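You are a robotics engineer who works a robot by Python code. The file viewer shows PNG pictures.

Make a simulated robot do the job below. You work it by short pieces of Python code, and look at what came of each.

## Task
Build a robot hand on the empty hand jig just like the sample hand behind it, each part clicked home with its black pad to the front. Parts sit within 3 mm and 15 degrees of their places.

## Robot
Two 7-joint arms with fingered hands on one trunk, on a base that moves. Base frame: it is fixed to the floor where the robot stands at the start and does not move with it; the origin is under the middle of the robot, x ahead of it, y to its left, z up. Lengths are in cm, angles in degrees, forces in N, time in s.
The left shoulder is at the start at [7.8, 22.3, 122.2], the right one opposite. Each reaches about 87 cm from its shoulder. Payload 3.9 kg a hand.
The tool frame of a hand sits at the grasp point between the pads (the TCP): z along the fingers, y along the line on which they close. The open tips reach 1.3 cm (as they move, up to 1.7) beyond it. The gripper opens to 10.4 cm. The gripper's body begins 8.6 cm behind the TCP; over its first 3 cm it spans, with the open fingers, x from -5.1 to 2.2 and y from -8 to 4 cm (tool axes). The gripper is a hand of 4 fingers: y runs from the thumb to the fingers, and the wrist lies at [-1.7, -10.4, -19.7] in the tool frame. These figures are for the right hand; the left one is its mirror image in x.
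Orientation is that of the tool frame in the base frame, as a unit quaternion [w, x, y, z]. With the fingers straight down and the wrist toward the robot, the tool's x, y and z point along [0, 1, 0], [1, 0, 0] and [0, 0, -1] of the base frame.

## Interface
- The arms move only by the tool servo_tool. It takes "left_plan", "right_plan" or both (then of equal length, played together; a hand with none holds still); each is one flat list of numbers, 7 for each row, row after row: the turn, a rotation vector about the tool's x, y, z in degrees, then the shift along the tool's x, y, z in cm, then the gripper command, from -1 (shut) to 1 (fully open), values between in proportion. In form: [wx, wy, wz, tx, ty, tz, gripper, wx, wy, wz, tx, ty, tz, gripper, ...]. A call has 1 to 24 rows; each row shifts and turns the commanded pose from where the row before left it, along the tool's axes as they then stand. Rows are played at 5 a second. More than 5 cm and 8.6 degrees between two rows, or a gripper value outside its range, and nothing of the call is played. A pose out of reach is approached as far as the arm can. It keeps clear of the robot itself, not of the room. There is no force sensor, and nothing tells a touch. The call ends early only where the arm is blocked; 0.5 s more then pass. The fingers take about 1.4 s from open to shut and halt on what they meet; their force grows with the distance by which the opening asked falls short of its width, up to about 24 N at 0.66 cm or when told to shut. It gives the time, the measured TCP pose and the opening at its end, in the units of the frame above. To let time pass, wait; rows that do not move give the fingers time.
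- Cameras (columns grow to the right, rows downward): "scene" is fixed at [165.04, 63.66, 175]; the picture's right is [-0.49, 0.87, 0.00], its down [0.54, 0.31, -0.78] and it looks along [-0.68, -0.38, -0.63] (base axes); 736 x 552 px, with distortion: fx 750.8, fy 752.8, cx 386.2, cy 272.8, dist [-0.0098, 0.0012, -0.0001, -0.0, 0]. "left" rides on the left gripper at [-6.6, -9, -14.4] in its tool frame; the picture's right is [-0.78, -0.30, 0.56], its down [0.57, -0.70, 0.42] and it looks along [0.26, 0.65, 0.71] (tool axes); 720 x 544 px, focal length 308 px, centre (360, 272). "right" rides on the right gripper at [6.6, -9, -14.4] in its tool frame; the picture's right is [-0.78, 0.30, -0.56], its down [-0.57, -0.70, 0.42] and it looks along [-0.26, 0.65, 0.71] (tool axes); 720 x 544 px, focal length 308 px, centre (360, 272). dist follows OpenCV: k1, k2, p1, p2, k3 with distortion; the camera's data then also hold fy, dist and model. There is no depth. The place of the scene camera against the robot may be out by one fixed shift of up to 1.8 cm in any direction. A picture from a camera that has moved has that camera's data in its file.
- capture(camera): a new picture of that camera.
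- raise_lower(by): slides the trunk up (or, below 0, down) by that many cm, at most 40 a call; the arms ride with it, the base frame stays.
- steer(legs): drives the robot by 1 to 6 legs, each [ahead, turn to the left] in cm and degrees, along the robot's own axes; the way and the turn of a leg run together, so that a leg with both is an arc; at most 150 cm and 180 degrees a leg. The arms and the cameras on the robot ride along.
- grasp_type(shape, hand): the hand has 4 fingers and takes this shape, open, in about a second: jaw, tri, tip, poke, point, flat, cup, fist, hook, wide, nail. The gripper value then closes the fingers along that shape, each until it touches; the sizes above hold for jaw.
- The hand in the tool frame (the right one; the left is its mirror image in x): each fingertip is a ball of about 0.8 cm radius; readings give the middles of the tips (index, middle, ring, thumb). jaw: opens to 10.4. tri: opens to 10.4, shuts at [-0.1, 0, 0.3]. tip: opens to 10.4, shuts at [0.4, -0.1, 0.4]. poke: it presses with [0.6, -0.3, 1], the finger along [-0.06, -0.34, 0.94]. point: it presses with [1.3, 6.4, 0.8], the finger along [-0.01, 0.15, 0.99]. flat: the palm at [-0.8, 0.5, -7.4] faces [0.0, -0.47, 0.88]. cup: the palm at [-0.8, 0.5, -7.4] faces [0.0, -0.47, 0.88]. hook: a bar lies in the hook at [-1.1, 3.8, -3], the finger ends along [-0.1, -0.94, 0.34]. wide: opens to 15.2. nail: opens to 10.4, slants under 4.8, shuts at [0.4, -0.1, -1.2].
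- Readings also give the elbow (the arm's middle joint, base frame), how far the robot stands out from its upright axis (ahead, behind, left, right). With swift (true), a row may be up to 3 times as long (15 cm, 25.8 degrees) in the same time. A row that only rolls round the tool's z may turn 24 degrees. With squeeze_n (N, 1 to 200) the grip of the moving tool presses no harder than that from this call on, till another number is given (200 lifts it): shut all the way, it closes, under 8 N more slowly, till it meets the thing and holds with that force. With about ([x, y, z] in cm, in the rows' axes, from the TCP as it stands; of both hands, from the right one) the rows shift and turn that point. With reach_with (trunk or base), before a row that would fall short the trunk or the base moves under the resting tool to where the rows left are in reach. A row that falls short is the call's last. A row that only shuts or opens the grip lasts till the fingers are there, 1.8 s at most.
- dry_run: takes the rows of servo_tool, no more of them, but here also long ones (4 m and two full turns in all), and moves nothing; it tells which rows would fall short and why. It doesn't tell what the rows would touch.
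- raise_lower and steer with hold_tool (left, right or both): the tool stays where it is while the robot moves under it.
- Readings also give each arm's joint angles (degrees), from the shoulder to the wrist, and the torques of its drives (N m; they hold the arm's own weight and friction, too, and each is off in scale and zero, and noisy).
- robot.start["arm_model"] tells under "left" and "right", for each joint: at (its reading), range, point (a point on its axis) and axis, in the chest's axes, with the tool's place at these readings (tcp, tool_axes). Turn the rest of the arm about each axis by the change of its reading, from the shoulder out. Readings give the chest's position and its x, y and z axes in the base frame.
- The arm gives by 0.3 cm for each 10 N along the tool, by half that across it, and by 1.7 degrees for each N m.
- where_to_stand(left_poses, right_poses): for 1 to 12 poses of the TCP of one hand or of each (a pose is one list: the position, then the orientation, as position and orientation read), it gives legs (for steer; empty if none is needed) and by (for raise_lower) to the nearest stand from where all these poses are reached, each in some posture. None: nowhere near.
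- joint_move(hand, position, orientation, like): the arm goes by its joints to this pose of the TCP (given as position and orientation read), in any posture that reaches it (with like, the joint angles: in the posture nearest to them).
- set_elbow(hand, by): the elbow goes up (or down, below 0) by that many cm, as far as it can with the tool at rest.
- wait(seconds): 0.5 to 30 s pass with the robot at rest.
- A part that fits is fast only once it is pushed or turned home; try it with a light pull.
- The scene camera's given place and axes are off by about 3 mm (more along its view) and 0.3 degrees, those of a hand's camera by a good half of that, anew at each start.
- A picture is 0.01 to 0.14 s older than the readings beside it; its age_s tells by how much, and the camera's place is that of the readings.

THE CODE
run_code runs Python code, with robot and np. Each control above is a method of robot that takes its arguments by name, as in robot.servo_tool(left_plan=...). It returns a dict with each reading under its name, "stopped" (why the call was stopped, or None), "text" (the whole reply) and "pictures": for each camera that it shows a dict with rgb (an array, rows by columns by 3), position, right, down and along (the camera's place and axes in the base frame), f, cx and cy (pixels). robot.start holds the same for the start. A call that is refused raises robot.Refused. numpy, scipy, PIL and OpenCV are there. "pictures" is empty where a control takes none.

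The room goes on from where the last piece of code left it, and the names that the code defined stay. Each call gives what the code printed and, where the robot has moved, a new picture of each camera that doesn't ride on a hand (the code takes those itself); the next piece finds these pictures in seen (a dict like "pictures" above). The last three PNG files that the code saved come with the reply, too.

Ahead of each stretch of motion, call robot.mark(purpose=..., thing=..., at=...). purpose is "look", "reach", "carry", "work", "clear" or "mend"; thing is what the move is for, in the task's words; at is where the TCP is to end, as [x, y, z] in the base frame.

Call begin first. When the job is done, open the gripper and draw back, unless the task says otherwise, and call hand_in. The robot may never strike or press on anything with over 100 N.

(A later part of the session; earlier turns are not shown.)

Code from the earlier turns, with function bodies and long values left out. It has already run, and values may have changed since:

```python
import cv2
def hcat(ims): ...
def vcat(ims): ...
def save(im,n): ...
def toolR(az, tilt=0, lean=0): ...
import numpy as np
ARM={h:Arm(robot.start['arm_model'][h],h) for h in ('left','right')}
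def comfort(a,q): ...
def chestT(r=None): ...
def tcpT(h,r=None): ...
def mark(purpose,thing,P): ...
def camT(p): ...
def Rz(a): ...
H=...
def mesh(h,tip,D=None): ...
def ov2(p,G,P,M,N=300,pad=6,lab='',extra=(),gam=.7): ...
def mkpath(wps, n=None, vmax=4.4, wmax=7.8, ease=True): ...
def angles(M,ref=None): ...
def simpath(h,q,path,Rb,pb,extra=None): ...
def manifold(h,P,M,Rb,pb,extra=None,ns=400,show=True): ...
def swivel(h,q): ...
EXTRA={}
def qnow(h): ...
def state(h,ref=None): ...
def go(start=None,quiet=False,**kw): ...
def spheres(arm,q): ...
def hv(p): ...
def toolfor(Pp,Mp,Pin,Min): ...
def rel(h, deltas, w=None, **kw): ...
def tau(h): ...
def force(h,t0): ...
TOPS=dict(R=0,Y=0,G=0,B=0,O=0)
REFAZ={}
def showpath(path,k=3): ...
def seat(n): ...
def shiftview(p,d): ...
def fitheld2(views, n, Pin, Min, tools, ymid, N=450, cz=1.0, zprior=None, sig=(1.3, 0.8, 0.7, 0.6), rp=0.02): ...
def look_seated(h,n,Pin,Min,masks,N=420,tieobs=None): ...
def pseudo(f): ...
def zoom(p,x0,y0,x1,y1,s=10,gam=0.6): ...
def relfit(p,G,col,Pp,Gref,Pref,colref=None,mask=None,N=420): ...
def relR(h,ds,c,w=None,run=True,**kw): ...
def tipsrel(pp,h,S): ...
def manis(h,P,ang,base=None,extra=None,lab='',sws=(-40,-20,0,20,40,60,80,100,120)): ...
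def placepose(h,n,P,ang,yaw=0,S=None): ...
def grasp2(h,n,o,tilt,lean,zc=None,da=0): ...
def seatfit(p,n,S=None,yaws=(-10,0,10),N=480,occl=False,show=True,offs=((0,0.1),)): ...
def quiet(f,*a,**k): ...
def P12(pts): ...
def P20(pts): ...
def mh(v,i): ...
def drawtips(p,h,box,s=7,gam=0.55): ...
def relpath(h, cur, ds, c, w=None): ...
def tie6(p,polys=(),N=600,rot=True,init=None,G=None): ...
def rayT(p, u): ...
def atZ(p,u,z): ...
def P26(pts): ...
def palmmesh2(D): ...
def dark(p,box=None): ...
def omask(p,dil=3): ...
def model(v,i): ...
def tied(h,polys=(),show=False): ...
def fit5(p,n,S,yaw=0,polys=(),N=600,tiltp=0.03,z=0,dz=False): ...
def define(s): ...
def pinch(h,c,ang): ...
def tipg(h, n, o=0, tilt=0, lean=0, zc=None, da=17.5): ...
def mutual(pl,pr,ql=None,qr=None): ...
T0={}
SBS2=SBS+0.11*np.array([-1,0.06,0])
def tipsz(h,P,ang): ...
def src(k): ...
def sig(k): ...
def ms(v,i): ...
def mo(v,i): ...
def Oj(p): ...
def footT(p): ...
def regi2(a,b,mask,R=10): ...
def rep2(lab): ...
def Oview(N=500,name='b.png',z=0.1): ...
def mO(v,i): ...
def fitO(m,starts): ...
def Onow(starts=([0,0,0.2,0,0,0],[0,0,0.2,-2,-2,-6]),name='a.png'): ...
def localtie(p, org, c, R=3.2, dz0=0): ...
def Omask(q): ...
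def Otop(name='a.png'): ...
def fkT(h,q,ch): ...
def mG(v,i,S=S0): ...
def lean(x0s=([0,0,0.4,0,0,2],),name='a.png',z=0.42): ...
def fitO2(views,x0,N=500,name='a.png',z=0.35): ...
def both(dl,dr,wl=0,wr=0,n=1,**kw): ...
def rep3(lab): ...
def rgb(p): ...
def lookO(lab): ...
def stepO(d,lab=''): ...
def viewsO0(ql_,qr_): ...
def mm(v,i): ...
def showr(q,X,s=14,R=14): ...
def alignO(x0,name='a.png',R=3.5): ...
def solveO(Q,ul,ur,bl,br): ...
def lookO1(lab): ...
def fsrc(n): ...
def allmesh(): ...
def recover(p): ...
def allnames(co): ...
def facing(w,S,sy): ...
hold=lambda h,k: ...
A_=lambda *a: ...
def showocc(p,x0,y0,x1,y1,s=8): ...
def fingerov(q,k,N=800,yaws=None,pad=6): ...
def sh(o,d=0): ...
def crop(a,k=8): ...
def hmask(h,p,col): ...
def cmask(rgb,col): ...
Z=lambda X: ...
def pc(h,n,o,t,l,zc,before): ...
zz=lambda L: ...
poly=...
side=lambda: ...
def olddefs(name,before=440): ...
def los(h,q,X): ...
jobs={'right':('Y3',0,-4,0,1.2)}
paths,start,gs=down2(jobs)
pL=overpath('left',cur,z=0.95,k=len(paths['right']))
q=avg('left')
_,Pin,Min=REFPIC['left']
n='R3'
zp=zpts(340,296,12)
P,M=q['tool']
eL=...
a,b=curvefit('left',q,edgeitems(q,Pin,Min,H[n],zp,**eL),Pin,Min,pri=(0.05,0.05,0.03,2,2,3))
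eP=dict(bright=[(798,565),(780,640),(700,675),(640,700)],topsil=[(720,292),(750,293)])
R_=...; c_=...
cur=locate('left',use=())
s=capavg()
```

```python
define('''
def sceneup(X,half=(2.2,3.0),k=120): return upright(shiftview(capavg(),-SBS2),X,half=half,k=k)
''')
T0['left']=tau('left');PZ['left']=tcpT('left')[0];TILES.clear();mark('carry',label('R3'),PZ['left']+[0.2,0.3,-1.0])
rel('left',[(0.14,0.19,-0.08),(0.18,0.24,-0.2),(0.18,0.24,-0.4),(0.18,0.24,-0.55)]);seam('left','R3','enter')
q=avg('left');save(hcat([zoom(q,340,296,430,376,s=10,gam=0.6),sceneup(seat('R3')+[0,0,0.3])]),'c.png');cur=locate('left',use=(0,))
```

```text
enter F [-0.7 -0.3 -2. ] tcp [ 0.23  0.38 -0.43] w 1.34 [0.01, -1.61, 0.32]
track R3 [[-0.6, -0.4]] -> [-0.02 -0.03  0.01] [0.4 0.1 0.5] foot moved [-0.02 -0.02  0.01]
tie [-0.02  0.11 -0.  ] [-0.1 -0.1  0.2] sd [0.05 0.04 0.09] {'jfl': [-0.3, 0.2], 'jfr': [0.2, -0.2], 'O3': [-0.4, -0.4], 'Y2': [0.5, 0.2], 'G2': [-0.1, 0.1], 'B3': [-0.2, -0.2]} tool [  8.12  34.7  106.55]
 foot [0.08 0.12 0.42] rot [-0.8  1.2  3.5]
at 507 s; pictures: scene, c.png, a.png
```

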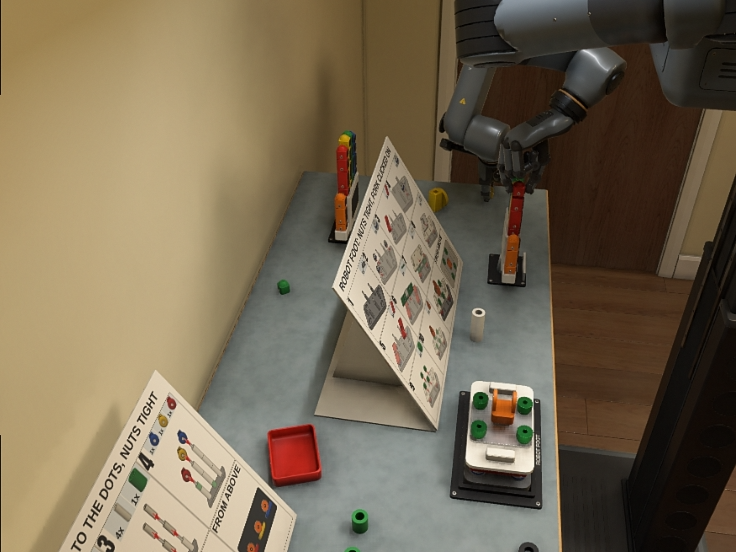

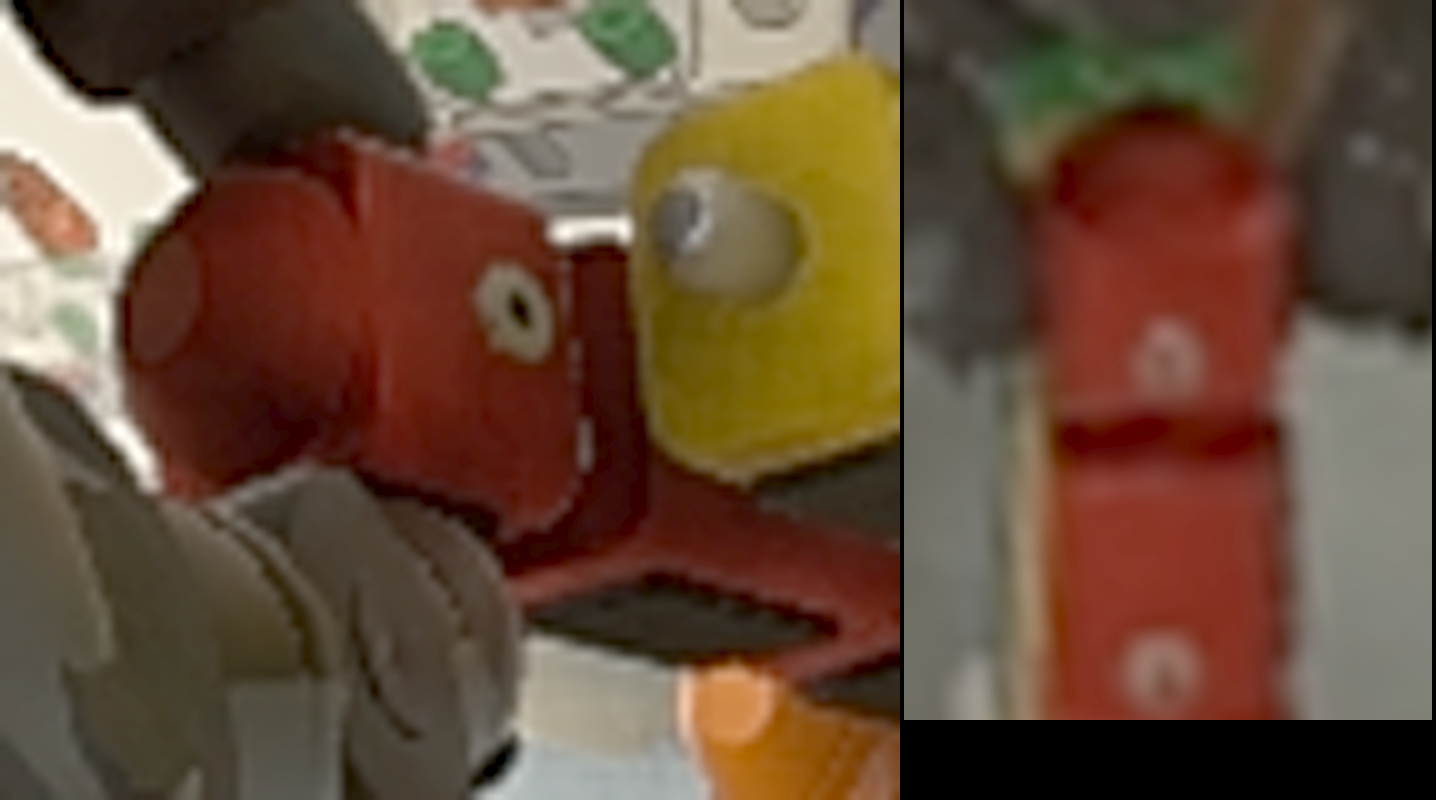

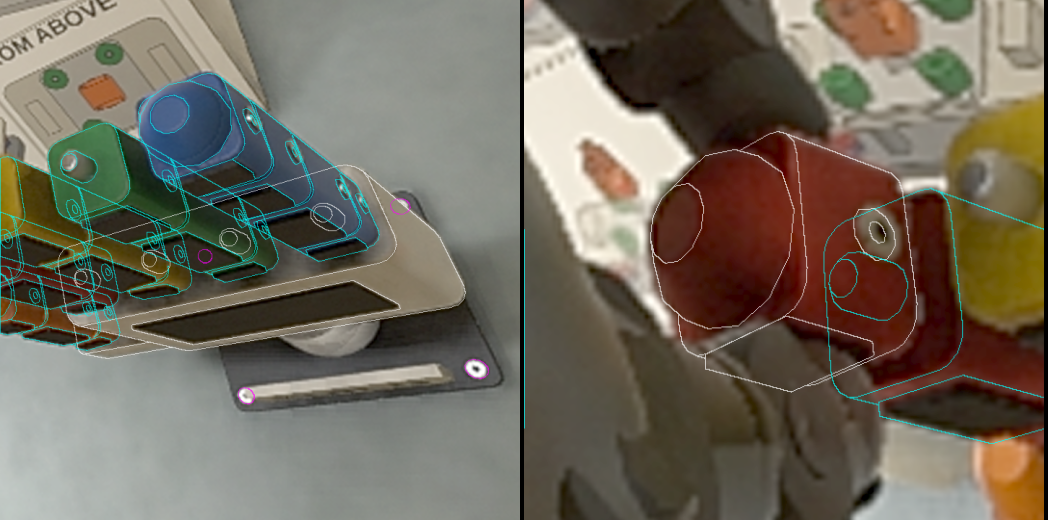

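```python
mark('work',label('R3'),tcpT('left')[0]+[0,-0.07,-0.5])
rel('left',[(-0.01,-0.07,0.0),(-0.01,-0.08,-0.1),(-0.01,-0.08,-0.22)]);seam('left','R3','press')
q=avg('left');save(hcat([zoom(q,340,296,430,376,s=10,gam=0.6),sceneup(seat('R3')+[0,0,0.3])]),'c.png')
```

```text
press F [-0.7 -0.7 -3.7] tcp [ 0.23  0.24 -0.7 ] w 1.31 [0.11, -1.44, 0.22]
at 508 s; pictures: scene, c.png
```

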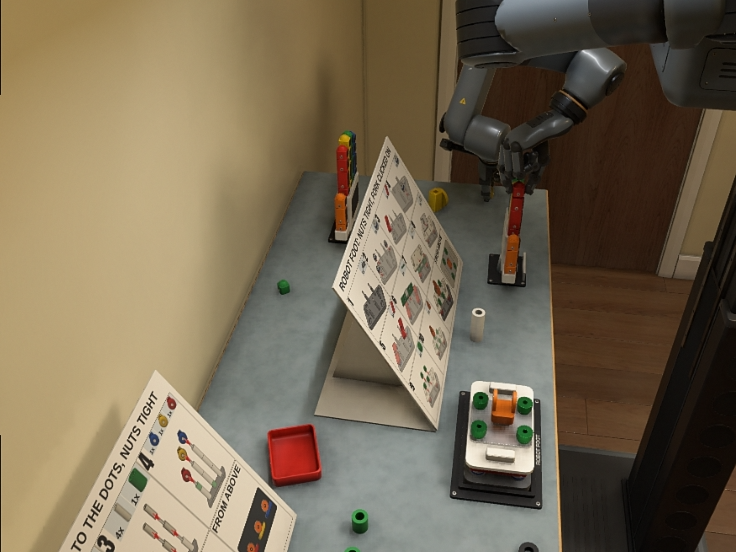

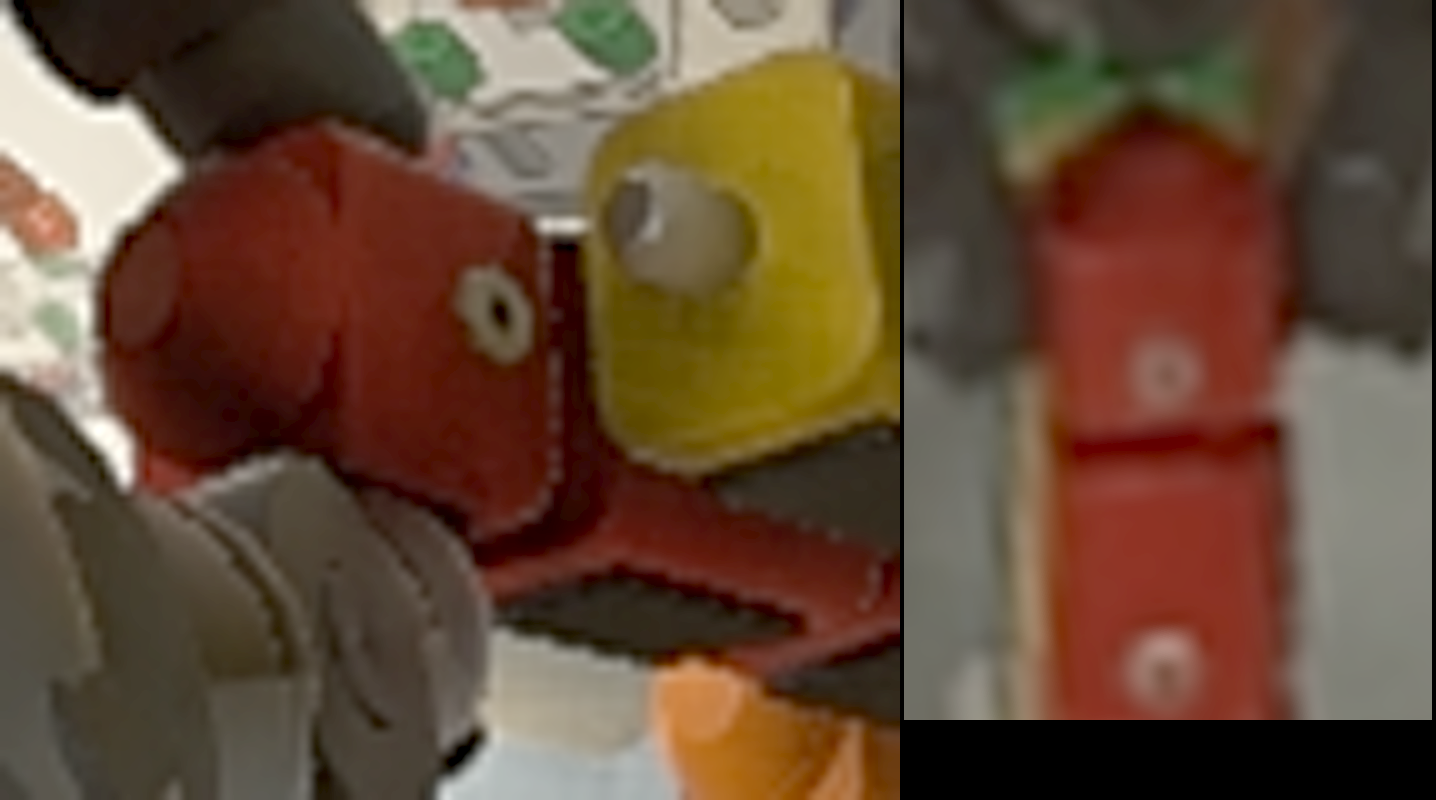

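```python
look=lambda:vcat([zoom(avg('left',3),350,300,420,360,s=7,gam=0.6),sceneup(seat('R3')+[0,0,-0.6],half=(2.04,2.6))])
ims=[];rel('left',[(0,0,-0.15),(0,0,-0.3),(0,0,-0.42)]);seam('left','R3','press');ims.append(look())
F=force('left',T0['left'])
if F[2]>-9 and np.hypot(*F[:2])<4:
    rel('left',[(0,0,-0.18)]);seam('left','R3','more');ims.append(look())
save(hcat(ims),'c.png')
```

```text
press F [ 0.1 -1.8 -6. ] tcp [ 0.23  0.22 -1.05] w 1.31 [0.23, -1.42, 0.17]
more F [-0.8 -2.1 -8.1] tcp [ 0.17  0.22 -1.1 ] w 1.31 [0.1, -1.58, 0.26]
at 510 s; pictures: scene, c.png
```

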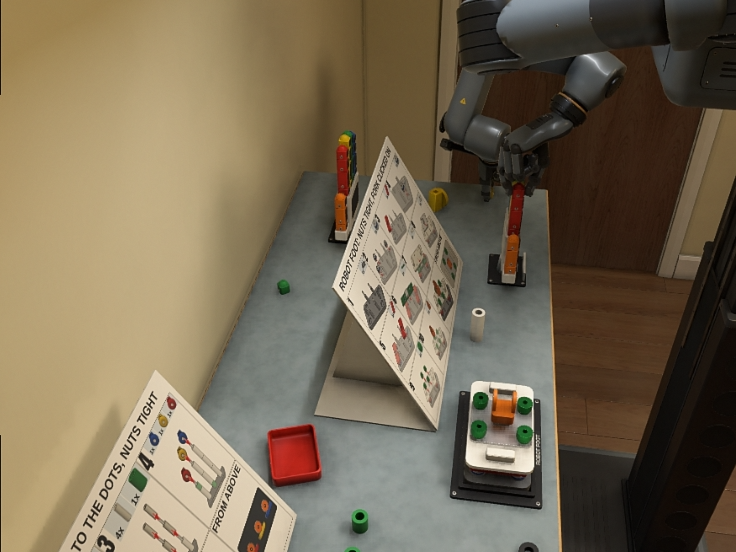

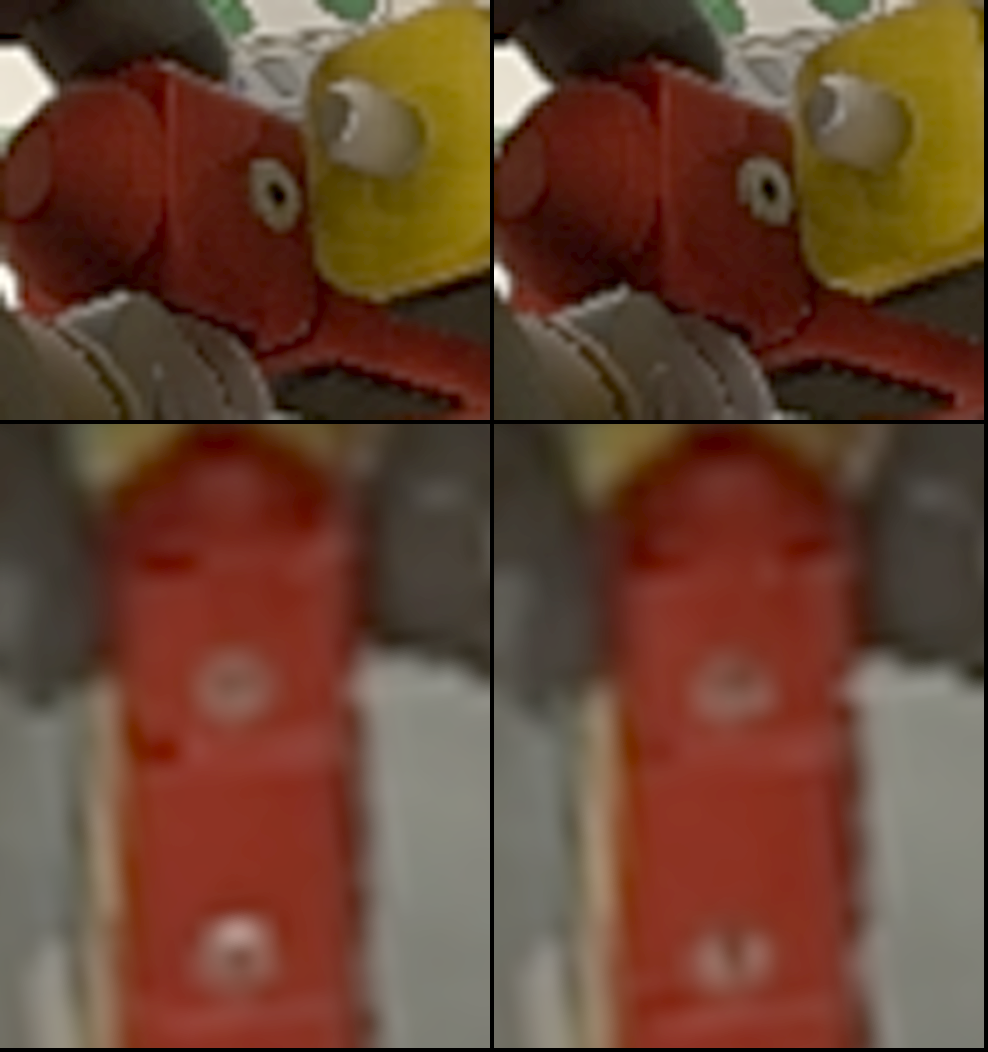

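```python
rel('left',[(0,0.03,-0.1),(0,0.04,-0.2)]);seam('left','R3','more');ims.append(look());qa=avg('left')
save(hcat(ims),'c.png')
```

```text
more F [ -1.3  -1.2 -13.1] tcp [ 0.25  0.2  -1.26] w 1.32 [0.1, -1.58, 0.26]
at 511 s; pictures: scene, c.png
```

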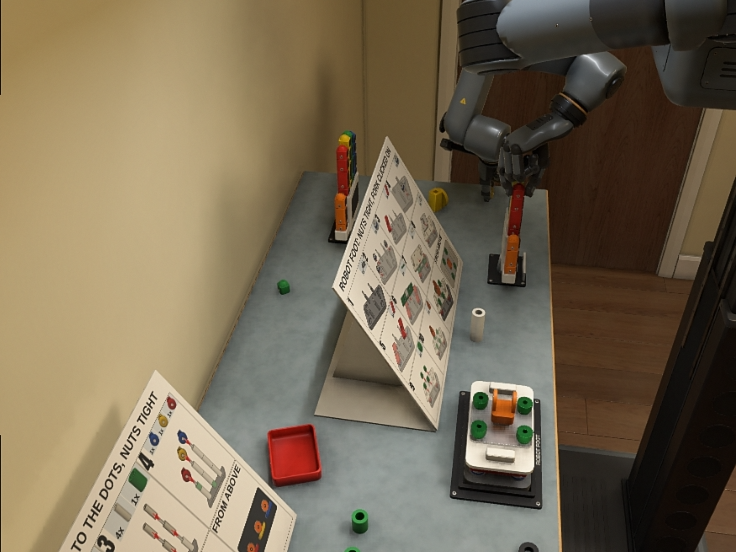

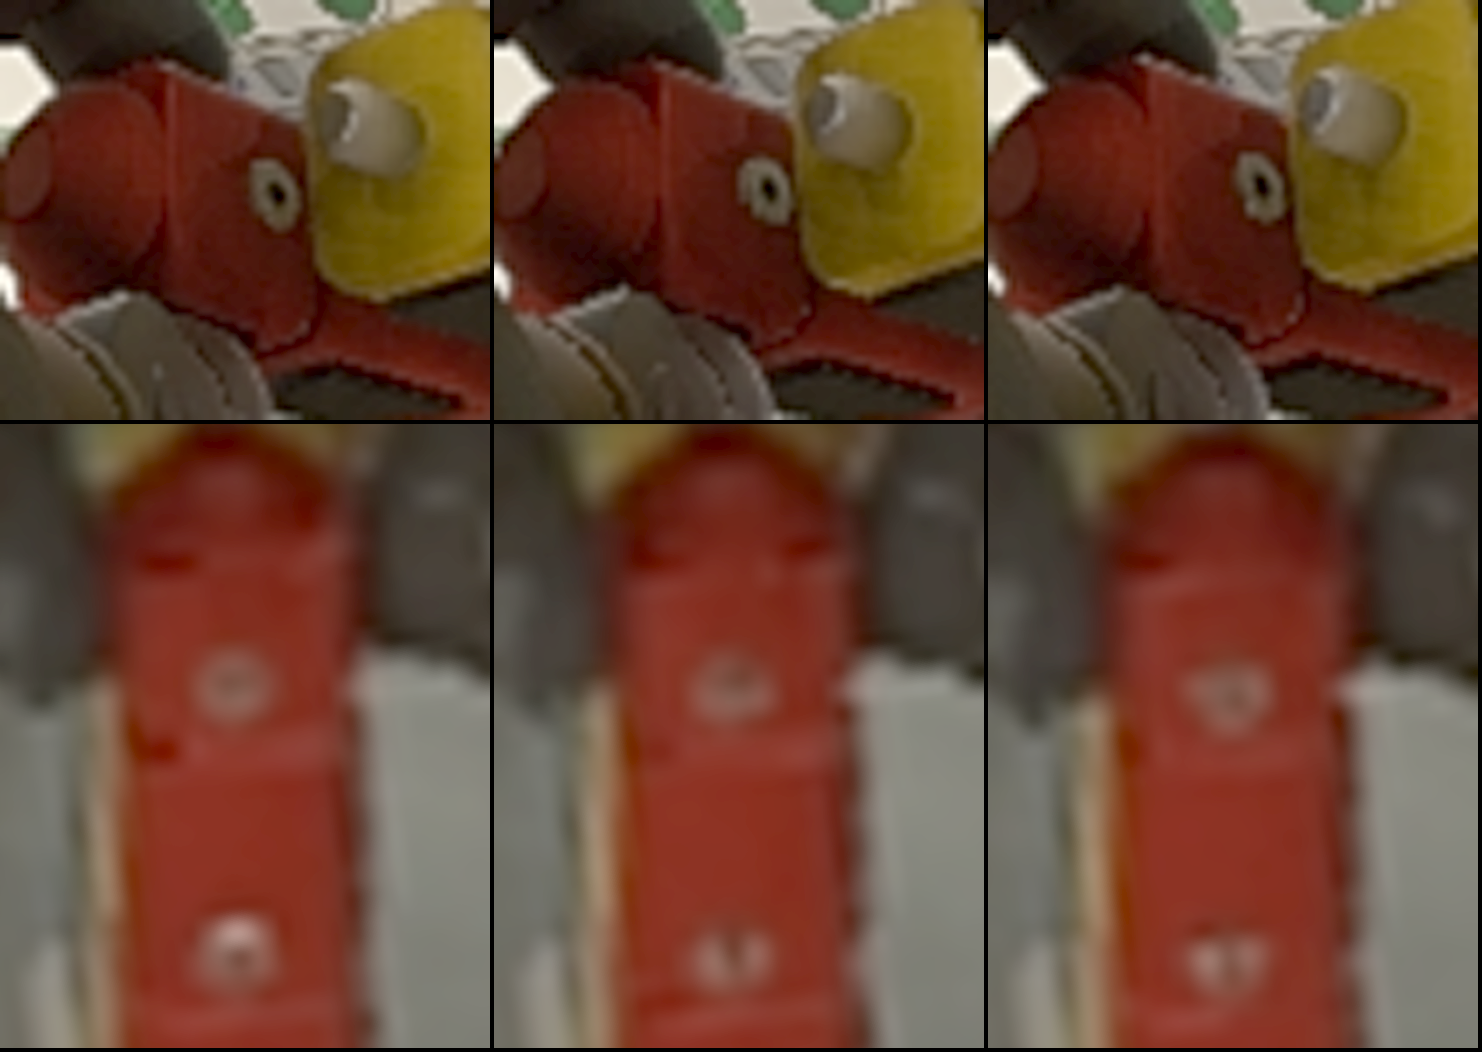

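```python
mark('clear',label('R3'),tcpT('left')[0]+[0,0,4])
rel('left',[(0,0,0.3,0),(0,0,0.33,3.4)]);seam('left','R3','open')
BUILT['R3']=(seat('R3'),2.);TOPS['R']+=H['R3'];HELD.pop('left')
q=avg('left');S=BUILT['R3'][0]
s=shiftview(capavg(),-SBS2)
save(hcat([zoom(qa,345,295,435,375,s=8,gam=0.6),zoom(q,345,295,435,375,s=8,gam=0.6)]),'a.png');save(upright(s,S+[0,0,-2.6],half=(2.2,6),k=80),'b.png')
```

```text
open F [-0.9 -0.2  1.2] tcp [ 0.22  0.19 -1.27] w 3.5 [-0.04, -2.62, 0.28]
at 512 s; pictures: scene, a.png, b.png
```

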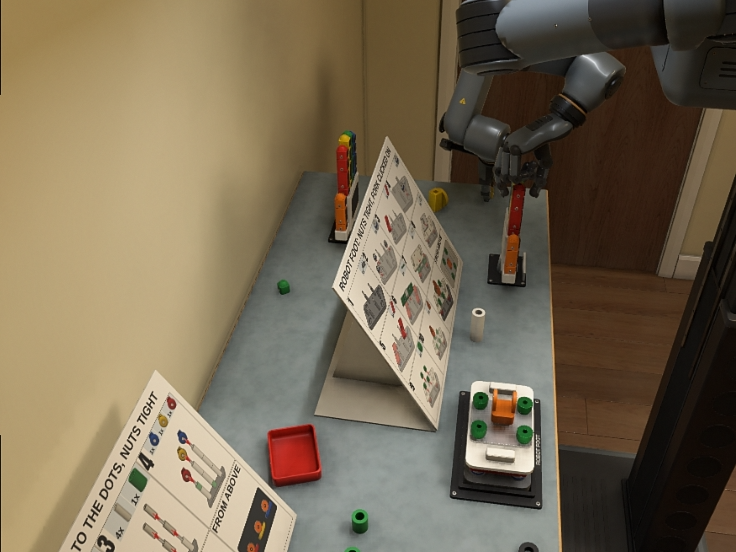

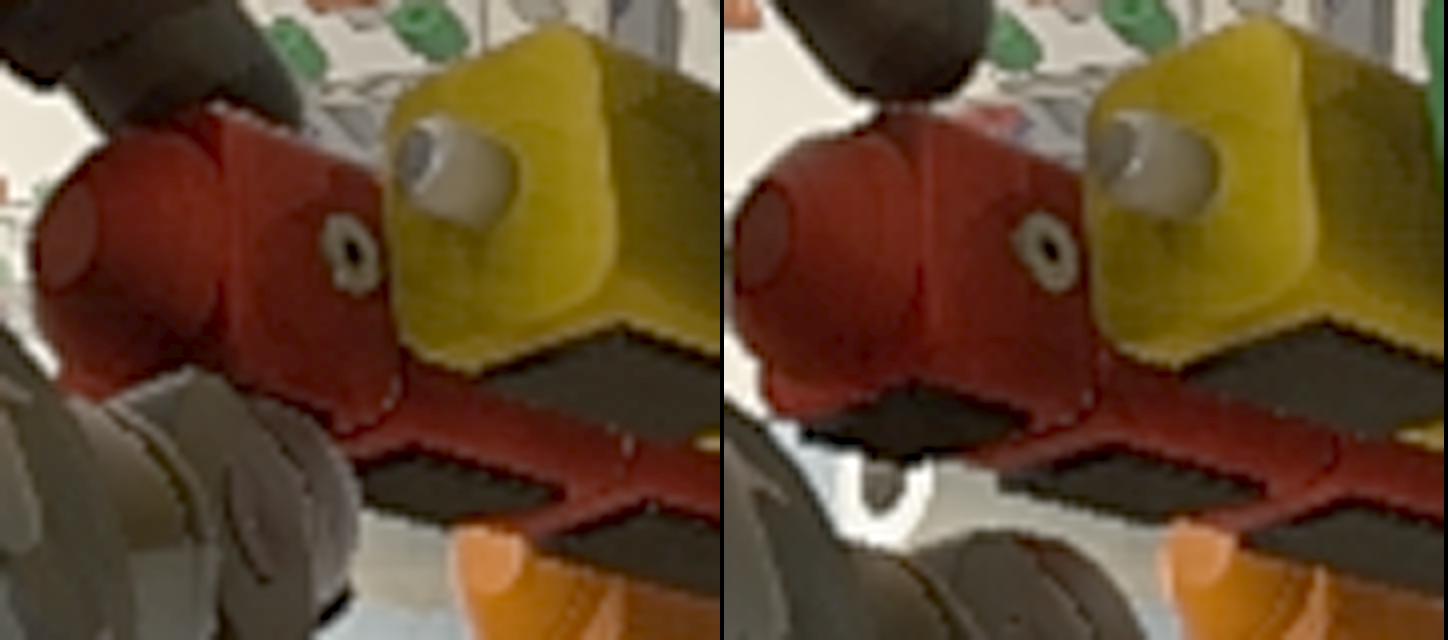

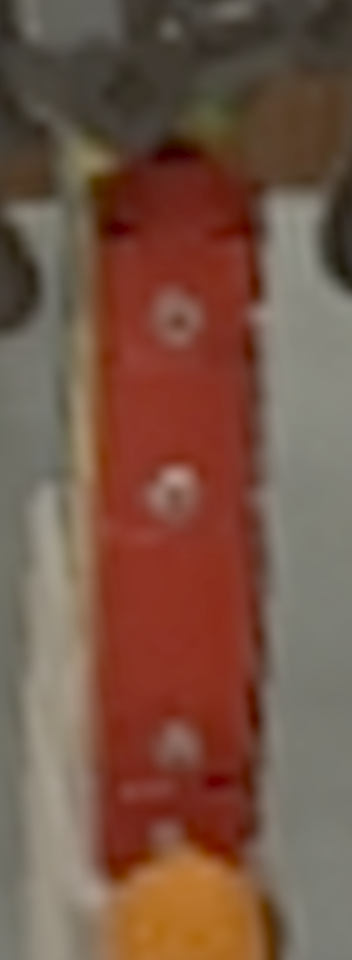

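```python
polyL=poly.copy();polyL[:,0]=720-polyL[:,0]
P0,M0=q['tool'];CcL=M0.T@(camT(q)-P0);AcL=M0.T@axesT(q);Rb,pb=chestT();aL=ARM['left']
tgs=np.array([seat('G3')+[-0.9,0,0.3],seat('Y3')+[-0.9,0,0.3],seat('Y3')+[0,0,3],BUILT['B3'][0]+[-0.9,0,1.0],BUILT['R3'][0]+[-0.9,0,1.0],BUILT['G0'][0]+[-0.9,0,0]])
qRs=[]
for n in ('Y3','G3'):
    for hov in (0,4):
        P,ang=pinchat('right',seat(n)+[0,0,1.2+hov],180,0,-2,3);qq=manifold('right',P,toolR(*ang),Rb,pb,EXTRA,120,False);qq=qq[qq[:,5]>0];sw=swivel('right',qq);qRs+=[qq[np.abs(sw-s).argmin()] for s in (90,115)]
Cr,rr=spheres(ARM['right'],np.array(qRs));cands=[]
for X in (-8,-5,-2,1):
  for Y in (40,44,48,52):
    for Zc in (96,99,102,105):
      for az in (-25,-10,5,20):
        for t,l in ((-8,0),(-8,12),(4,0),(4,12),(14,6)):
            P=np.array([X,Y,Zc],float);M=toolR(az,t,l);c=P+M@CcL;Yv=(tgs-c)@(M@AcL);U=np.c_[360+308*Yv[:,0]/Yv[:,2],272+308*Yv[:,1]/Yv[:,2]]
            if (Yv[:,2]<5).any() or (U<12).any() or (U[:,0]>708).any() or (U[:,1]>532).any() or any(cv2.pointPolygonTest(polyL,(float(u),float(v)),True)>-8 for u,v in U): continue
            d=tgs[0]-c;el=np.degrees(np.arctan2(-d[2],np.hypot(*d[:2])));cands.append((Yv[0,2]/4+el/10+np.linalg.norm(P-tcpT('left')[0])/10+abs(az-20)/25,P,np.array([az,t,l],float),el,Yv[0,2],np.degrees(np.arctan2(d[1],d[0]))))
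cands.sort(key=lambda c:c[0]);print(len(cands));good=[];s0=state('left',20)
for c in cands[:260]:
    p=mkpath([s0,(c[1],c[2],3.4)]);qs,es,D=simpath('left',qnow('left'),p,Rb,pb,EXTRA);qe=qs[-1]
    if es[-1]>0.1 or comfort(aL,qe[None])[0]<9 or D['self'][-1]<2.5: continue
    Cl,rl=spheres(aL,qe[None]);dm=(np.linalg.norm(Cl[:,:,None]-Cr[:,None],axis=-1)-rl[:,None]-rr[None]).min()
    dc=drvclear('left',qe,(Rb,pb-[0,0,1.5]),23,n=7);dc.pop('self',None)
    if dm<4.5 or min(list(dc.values())+[9])<2.8: continue
    good.append(c);print(round(c[0],1),c[1],c[2],'el %.0f depth %.0f dir %.0f apart %.1f cf %.0f self %.1f'%(c[3],c[4],c[5],dm,comfort(aL,qe[None])[0],D['self'][-1]),dc)
    if len(good)>7: break
```

```text
361
10.7 [ -5.  44. 102.] [-10.   4.   0.] el 26 depth 21 dir -24 apart 8.0 cf 10 self 2.5 {'built': 4.1, 'card': 3.9}
at 512 s; pictures: none, as the robot has not moved
```

```python
REFAZ.update(left=20,right=-109)
park=(np.array([-5,45,102.5]),np.array([-9,4.,0]))
pL=leave('left',3.0,park,3.3,oth=False,gens=10,N=160,swt=110);rc=rowclr('left',pL);print(rc);showpath(pL,2)
qs=simcheck('left',qnow('left'),pL,chestT(),(*tcpT('left'),3.4));print(drvclear('left',qs[-1],(Rb,pb-[0,0,2.9]),23))
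out=check2(jobs)
ok=dry2(left=pL)
```

```text
plan left 6 rows cost 15.1 {'err': 0.02, 'arm': 2.1, 'hand': 0.09, 'handmin': 0.93, 'comfort': 5.0, 'sw': 83.0, 'len': 18.0} [  77.    2. -126.  128. -153.   96.  -28.]
[0.1, 0.9, 1.0, 1.2, 3.4, 6.0, 8.6, 10.2]
(8,34,109|20,-4,14) > (4,38,107|12,-6,9) > (-2,43,103|-2,-1,3) > (-5,45,102|-9,4,0)
 left 8 rows err 0.01 comfort 5.0 end [  77.    2. -126.  128. -153.   96.  -28.] sw 83.0 arm {'built': 3.6, 'self': 2.1} hand {'built': 0.1} held 
{'built': 4.8, 'self': 2.1, 'card': 3.5}
Y3 [ 12.89   4.32 -90.13   1.83] dev 0.0 30.3
right grip error in tool [-0.02  0.05  0.07] T [-0.03 -0.04 -0.07] yaw -4.4
dry: every row is in reach |
at 512 s; pictures: scene, a.png
```

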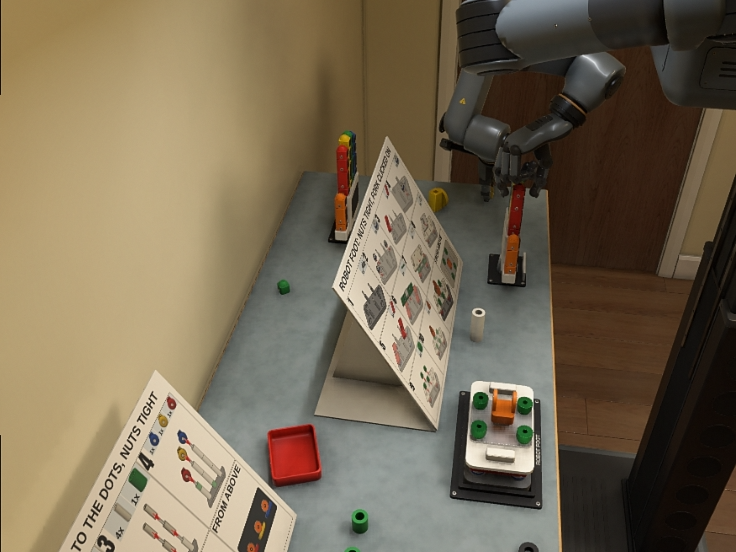

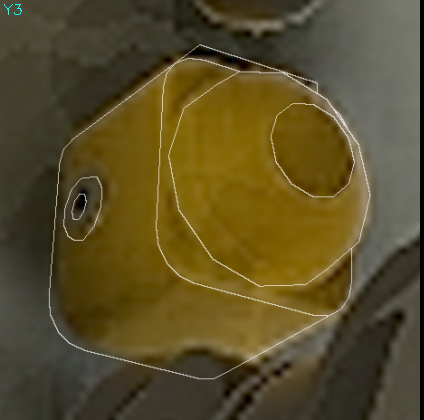

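```python
pL=leave('left',2.4,park,3.3,dxy=(0,2.6),oth=False,gens=10,N=160,swt=110);rc=rowclr('left',pL);print(rc);showpath(pL,2)
qs=simcheck('left',qnow('left'),pL,chestT(),(*tcpT('left'),3.4))
P,M=tcpT('right');e=out['right'][2]*0.85;pR=[(P+e,M,2.8)]+[(P+e,M,0)]*(len(pL)-1)
if min(rc[2:])>1.2 and dry2(left=pL,right=pR):
    mark('clear',label('R3'),park[0]);go(left=pL,right=pR,squeeze_n=18);REFAZ.update(left=-9)
    p=dict(out['right'][0]);p['tool']=(p['tool'][0]+e,p['tool'][1]);ts=gripfit('right','Y3',p,out['right'][1]);save(hcat(ts),'a.png')
    q=avg('left');save(q['rgb'],'b.png');save(upright(q,np.r_[8.33,32,100.5],half=(8,7.5),k=65,gam=0.6),'c.png')
```

```text
plan left 6 rows cost 14.4 {'err': 0.01, 'arm': 2.1, 'hand': 0.25, 'handmin': 1.24, 'comfort': 6.0, 'sw': 84.0, 'len': 17.0} [  78.    1. -126.  128. -153.   96.  -28.]
[0.1, 1.0, 1.4, 1.5, 3.4, 6.3, 9.2, 10.4]
(8,37,108|20,-4,14) > (3,38,106|11,-5,9) > (-3,42,103|-3,-2,3) > (-5,45,102|-9,4,0)
 left 8 rows err 0.01 comfort 6.0 end [  77.    1. -126.  128. -153.   96.  -28.] sw 84.0 arm {'built': 3.2, 'self': 2.1} hand {'built': 0.1} held 
dry: every row is in reach |  | 
left P[ -5.2   45.14 102.52] ang[-8.8  3.9 -0. ] w3.44 sw79 q[  75.    4. -125.  129. -155.   98.  -30.] zc148.6 {'self': 2.1} err[-0.2   0.14  0.02] [-0.  -0.1  0.2]
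right P[12.38  4.22 86.54] ang[-107.8   -3.8    1.3] w1.54 sw134 q[  54.   46. -118.   75. -118.   67.   -6.] zc148.6 {'table': 3.1} err[-0.21 -0.03 -0.09] [0. 0. 0.]
tips [0.78 1.35 0.33] [-0.21 -1.64  0.22] w 1.54
held Y3 d [-0.13  0.09 -0.  ] [-13.6  -4.9 -10.5] costs [(17, -11), (20, -12), (21, -15)] | bottom rel seat [  4.06 -27.72 -20.18] rot [-1.5 16.9 99.2]
 in hand: shift [-0.22  0.39 -0.02] turn [ -9.5 -11.5   9.9] tips in part [[1.54, -0.15, 1.0], [-1.53, 0.32, 1.55]]
at 514 s; pictures: scene, a.png, b.png, c.png
```

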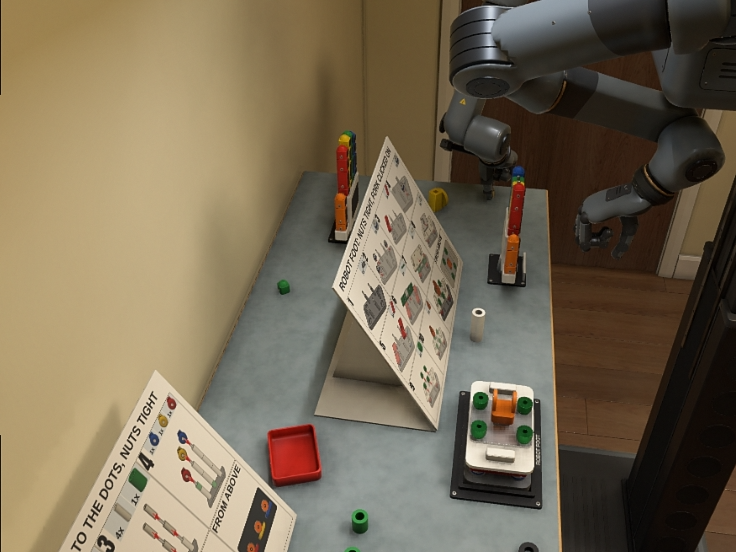

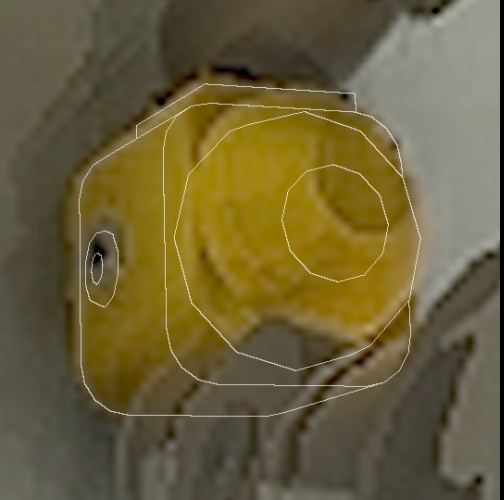

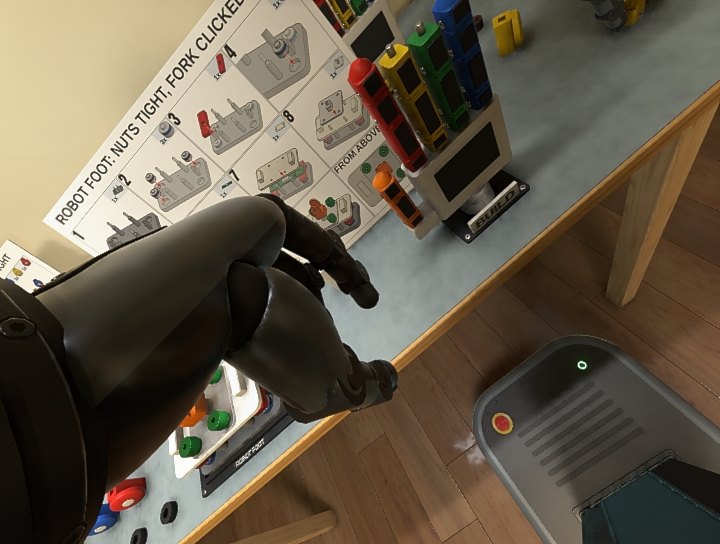

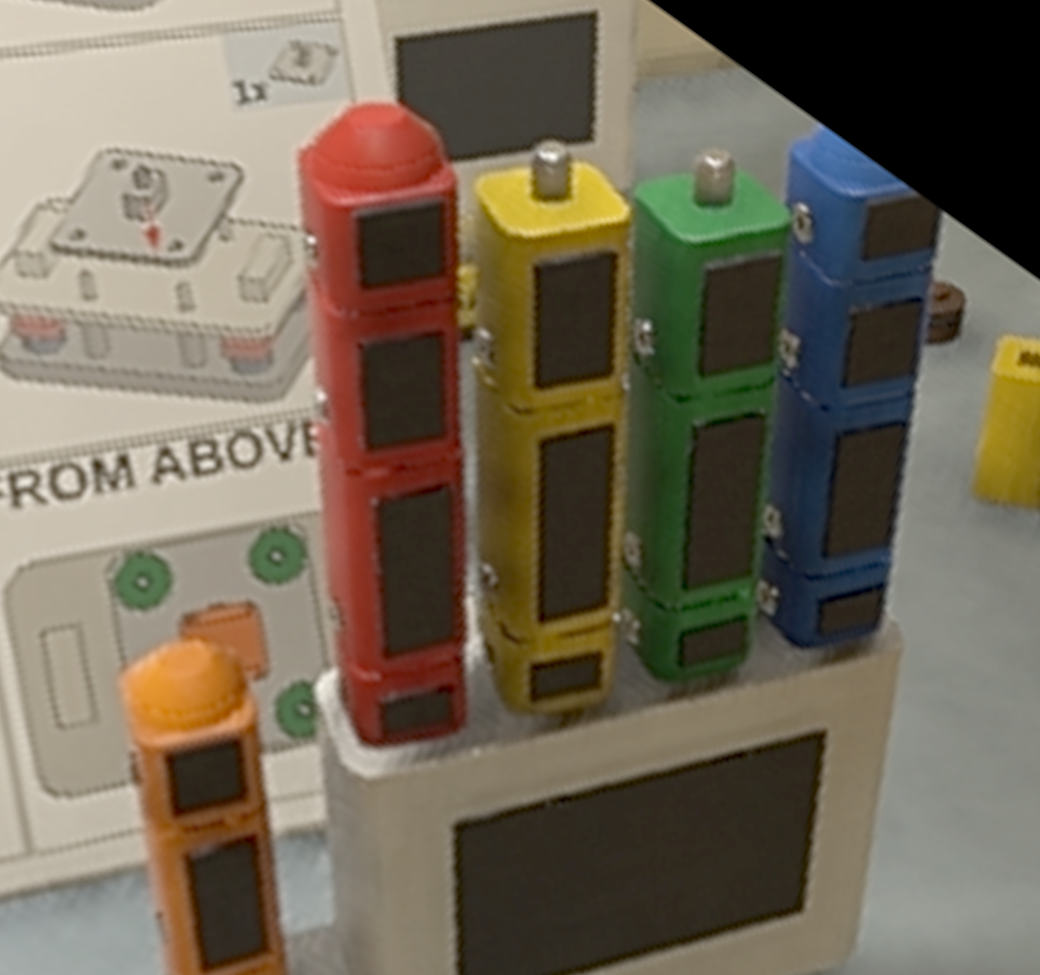

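```python
q=avg('right');save(zoom(q,322,298,390,360,s=14,gam=0.6),'a.png')
v=out['right'][1];P0,M0=p['tool'];Pin=M0.T@(np.r_[v[:2],85.]-P0);Min=M0.T@Rz(v[2]);HELD['right']=('Y3',Pin,Min)
```

```text
at 514 s; pictures: a.png
```

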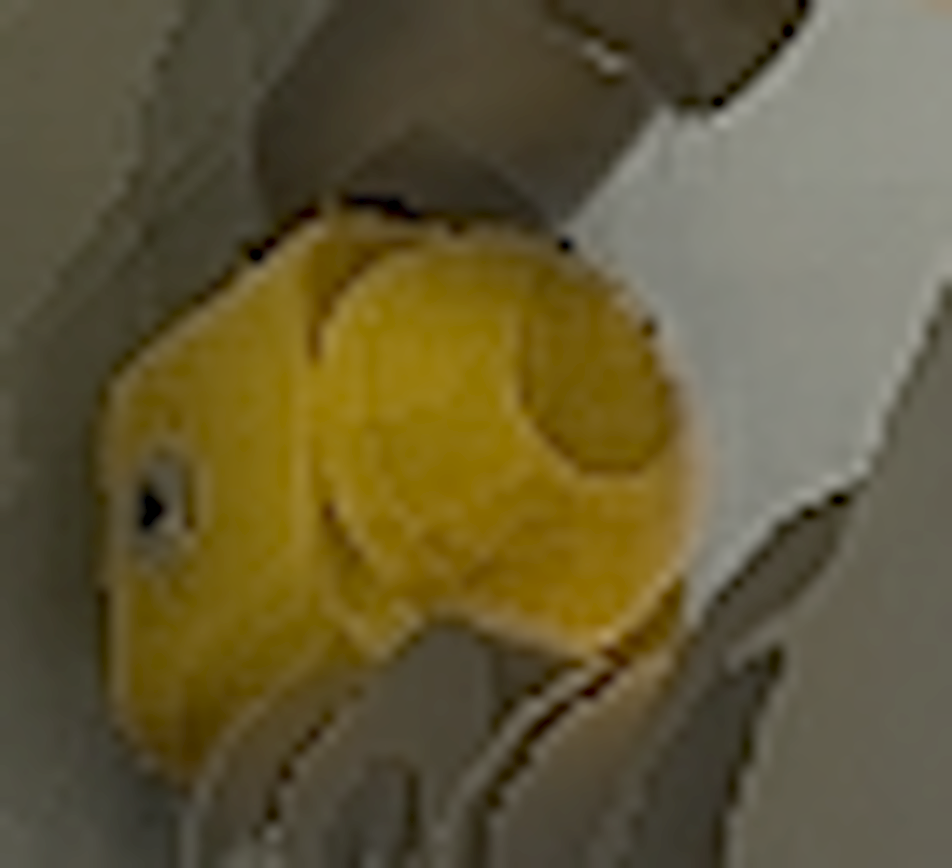

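```python
zp=zpts(322,298,14);n='Y3';P,M=q['tool']
eR=dict(dome=[(522,350),(545,440),(620,475),(672,420),(650,330),(570,272)],base=[(322,330),(335,510),(385,250),(365,570)],bright=[(298,300),(300,450),(310,570),(360,640)],topsil=[(350,212),(420,226),(688,590)],vert=[(150,352),(220,297),(290,240)],bottom=[(103,440),(104,600),(115,720),(160,772)],rivet=(152,507))
a,b=curvefit('right',q,edgeitems(q,Pin,Min,H[n],zp,**eR),Pin,Min,pri=(0.3,0.3,0.06,4,4,10));inhand('right','Y3',a,b,Pin,Min);HELD['right']=('Y3',a,b);REFPIC['right']=(q,a,b)
save(ov2(bare(q),mesh(H[n],True),P+M@a,M@b,N=600,pad=10,gam=0.6),'a.png')
REFAZ['right']=-108;placeclr('right',-199)
Pq,Mq=toolfor(seat(n)+[0,0,3.6],Rz(180),a,b);Aq=angles(Mq,-199)
pR,qe=lift('right',Pq,Aq,swt=100,gens=10,N=160);showpath(pR,2);mutual(None,pR)
Pt,Mt=toolfor(seat(n),Rz(180),a,b);simcheck('right',qe,[(Pq-[0,0,2],Mq,0),(Pt,Mt,0)],chestT(),(Pq,Mq,2.),skip=('Y3',))
```

```text
curvefit d [ 0.16 -0.17  0.03] [-3.1 -1.5  6.4] sd [0.03 0.03 0.05 0.62 0.75 1.45] rms px 0.45
 in hand: shift [-0.16  0.26 -0.02] turn [-3.1 -1.5  6.4] tips in part [[1.45, -0.04, 1.25], [-1.69, 0.28, 1.23]]
right Y3 [  8.4  32.  106.7] [-204.1   -1.3    3.6] [0.46, 0.87]
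plan right 14 rows cost 19.7 {'err': 0.01, 'arm': 6.1, 'hand': 0.04, 'handmin': 2.49, 'comfort': 28.0, 'sw': 95.0, 'len': 37.0} [ 63.  56. -94. 107. -69.  68.  75.]
 right 16 rows err 0.01 comfort 28.0 end [ 63.  56. -94. 107. -69.  68.  75.] sw 95.0 arm {'table': 4.1} hand {'table': 0.49} held {'table': 1.0, 'built': 2.3}
  drive {'built': 2.7}
(12,4,89|-108,-4,1) > (12,7,92|-118,-3,0) > (12,12,98|-134,-3,-0) > (11,16,103|-149,-2,-0) > (10,21,106|-165,-2,1) > (9,25,109|-180,-1,2) > (9,29,111|165,-1,3) > (8,32,110|156,-1,4)
arms apart: min 10.7 at row 15 end 10.7
 right 2 rows err 0.01 comfort 39.0 end [ 61.  53. -96. 102. -70.  66.  73.] sw 95.0 arm {'built': 4.2} hand {'built': 0.46} held
at 514 s; pictures: a.png
```

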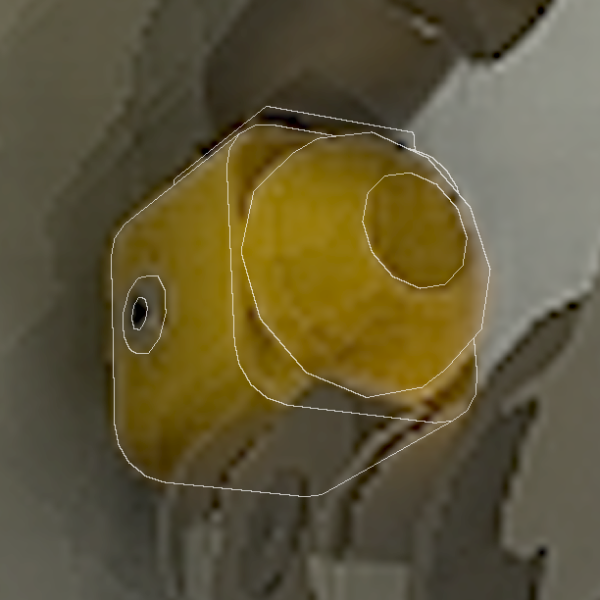

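```python
if dry2(right=pR):
    mark('carry',label('Y3'),pR[-1][0]);go(right=pR);REFAZ['right']=-204
    cur=locate('right',use=());q=avg('right');save(zoom(q,292,298,390,378,s=11,gam=0.6),'c.png')
```

```text
dry: every row is in reach | 
right P[  8.43  31.96 110.29] ang[156.3  -1.4   3.8] w1.57 sw94 q[ 62.  56. -93. 107. -70.  69.  76.] zc148.6 {} err[-0.02  0.    0.02] [-0.2  0.2  0.4]
tie [0.1  0.02 0.07] [-0.  -0.1  0. ] sd [0.06 0.05 0.15] {'jbl': [0.0, 0.0], 'jbr': [-0.1, 0.0], 'O3': [0.1, 0.0], 'G2': [0.1, 0.0], 'B3': [-0.1, -0.0]} tool [  8.46  32.01 110.33]
 foot [0.01 0.05 3.66] rot [-0.2  0.1  0.4]
at 518 s; pictures: scene, a.png, c.png
```

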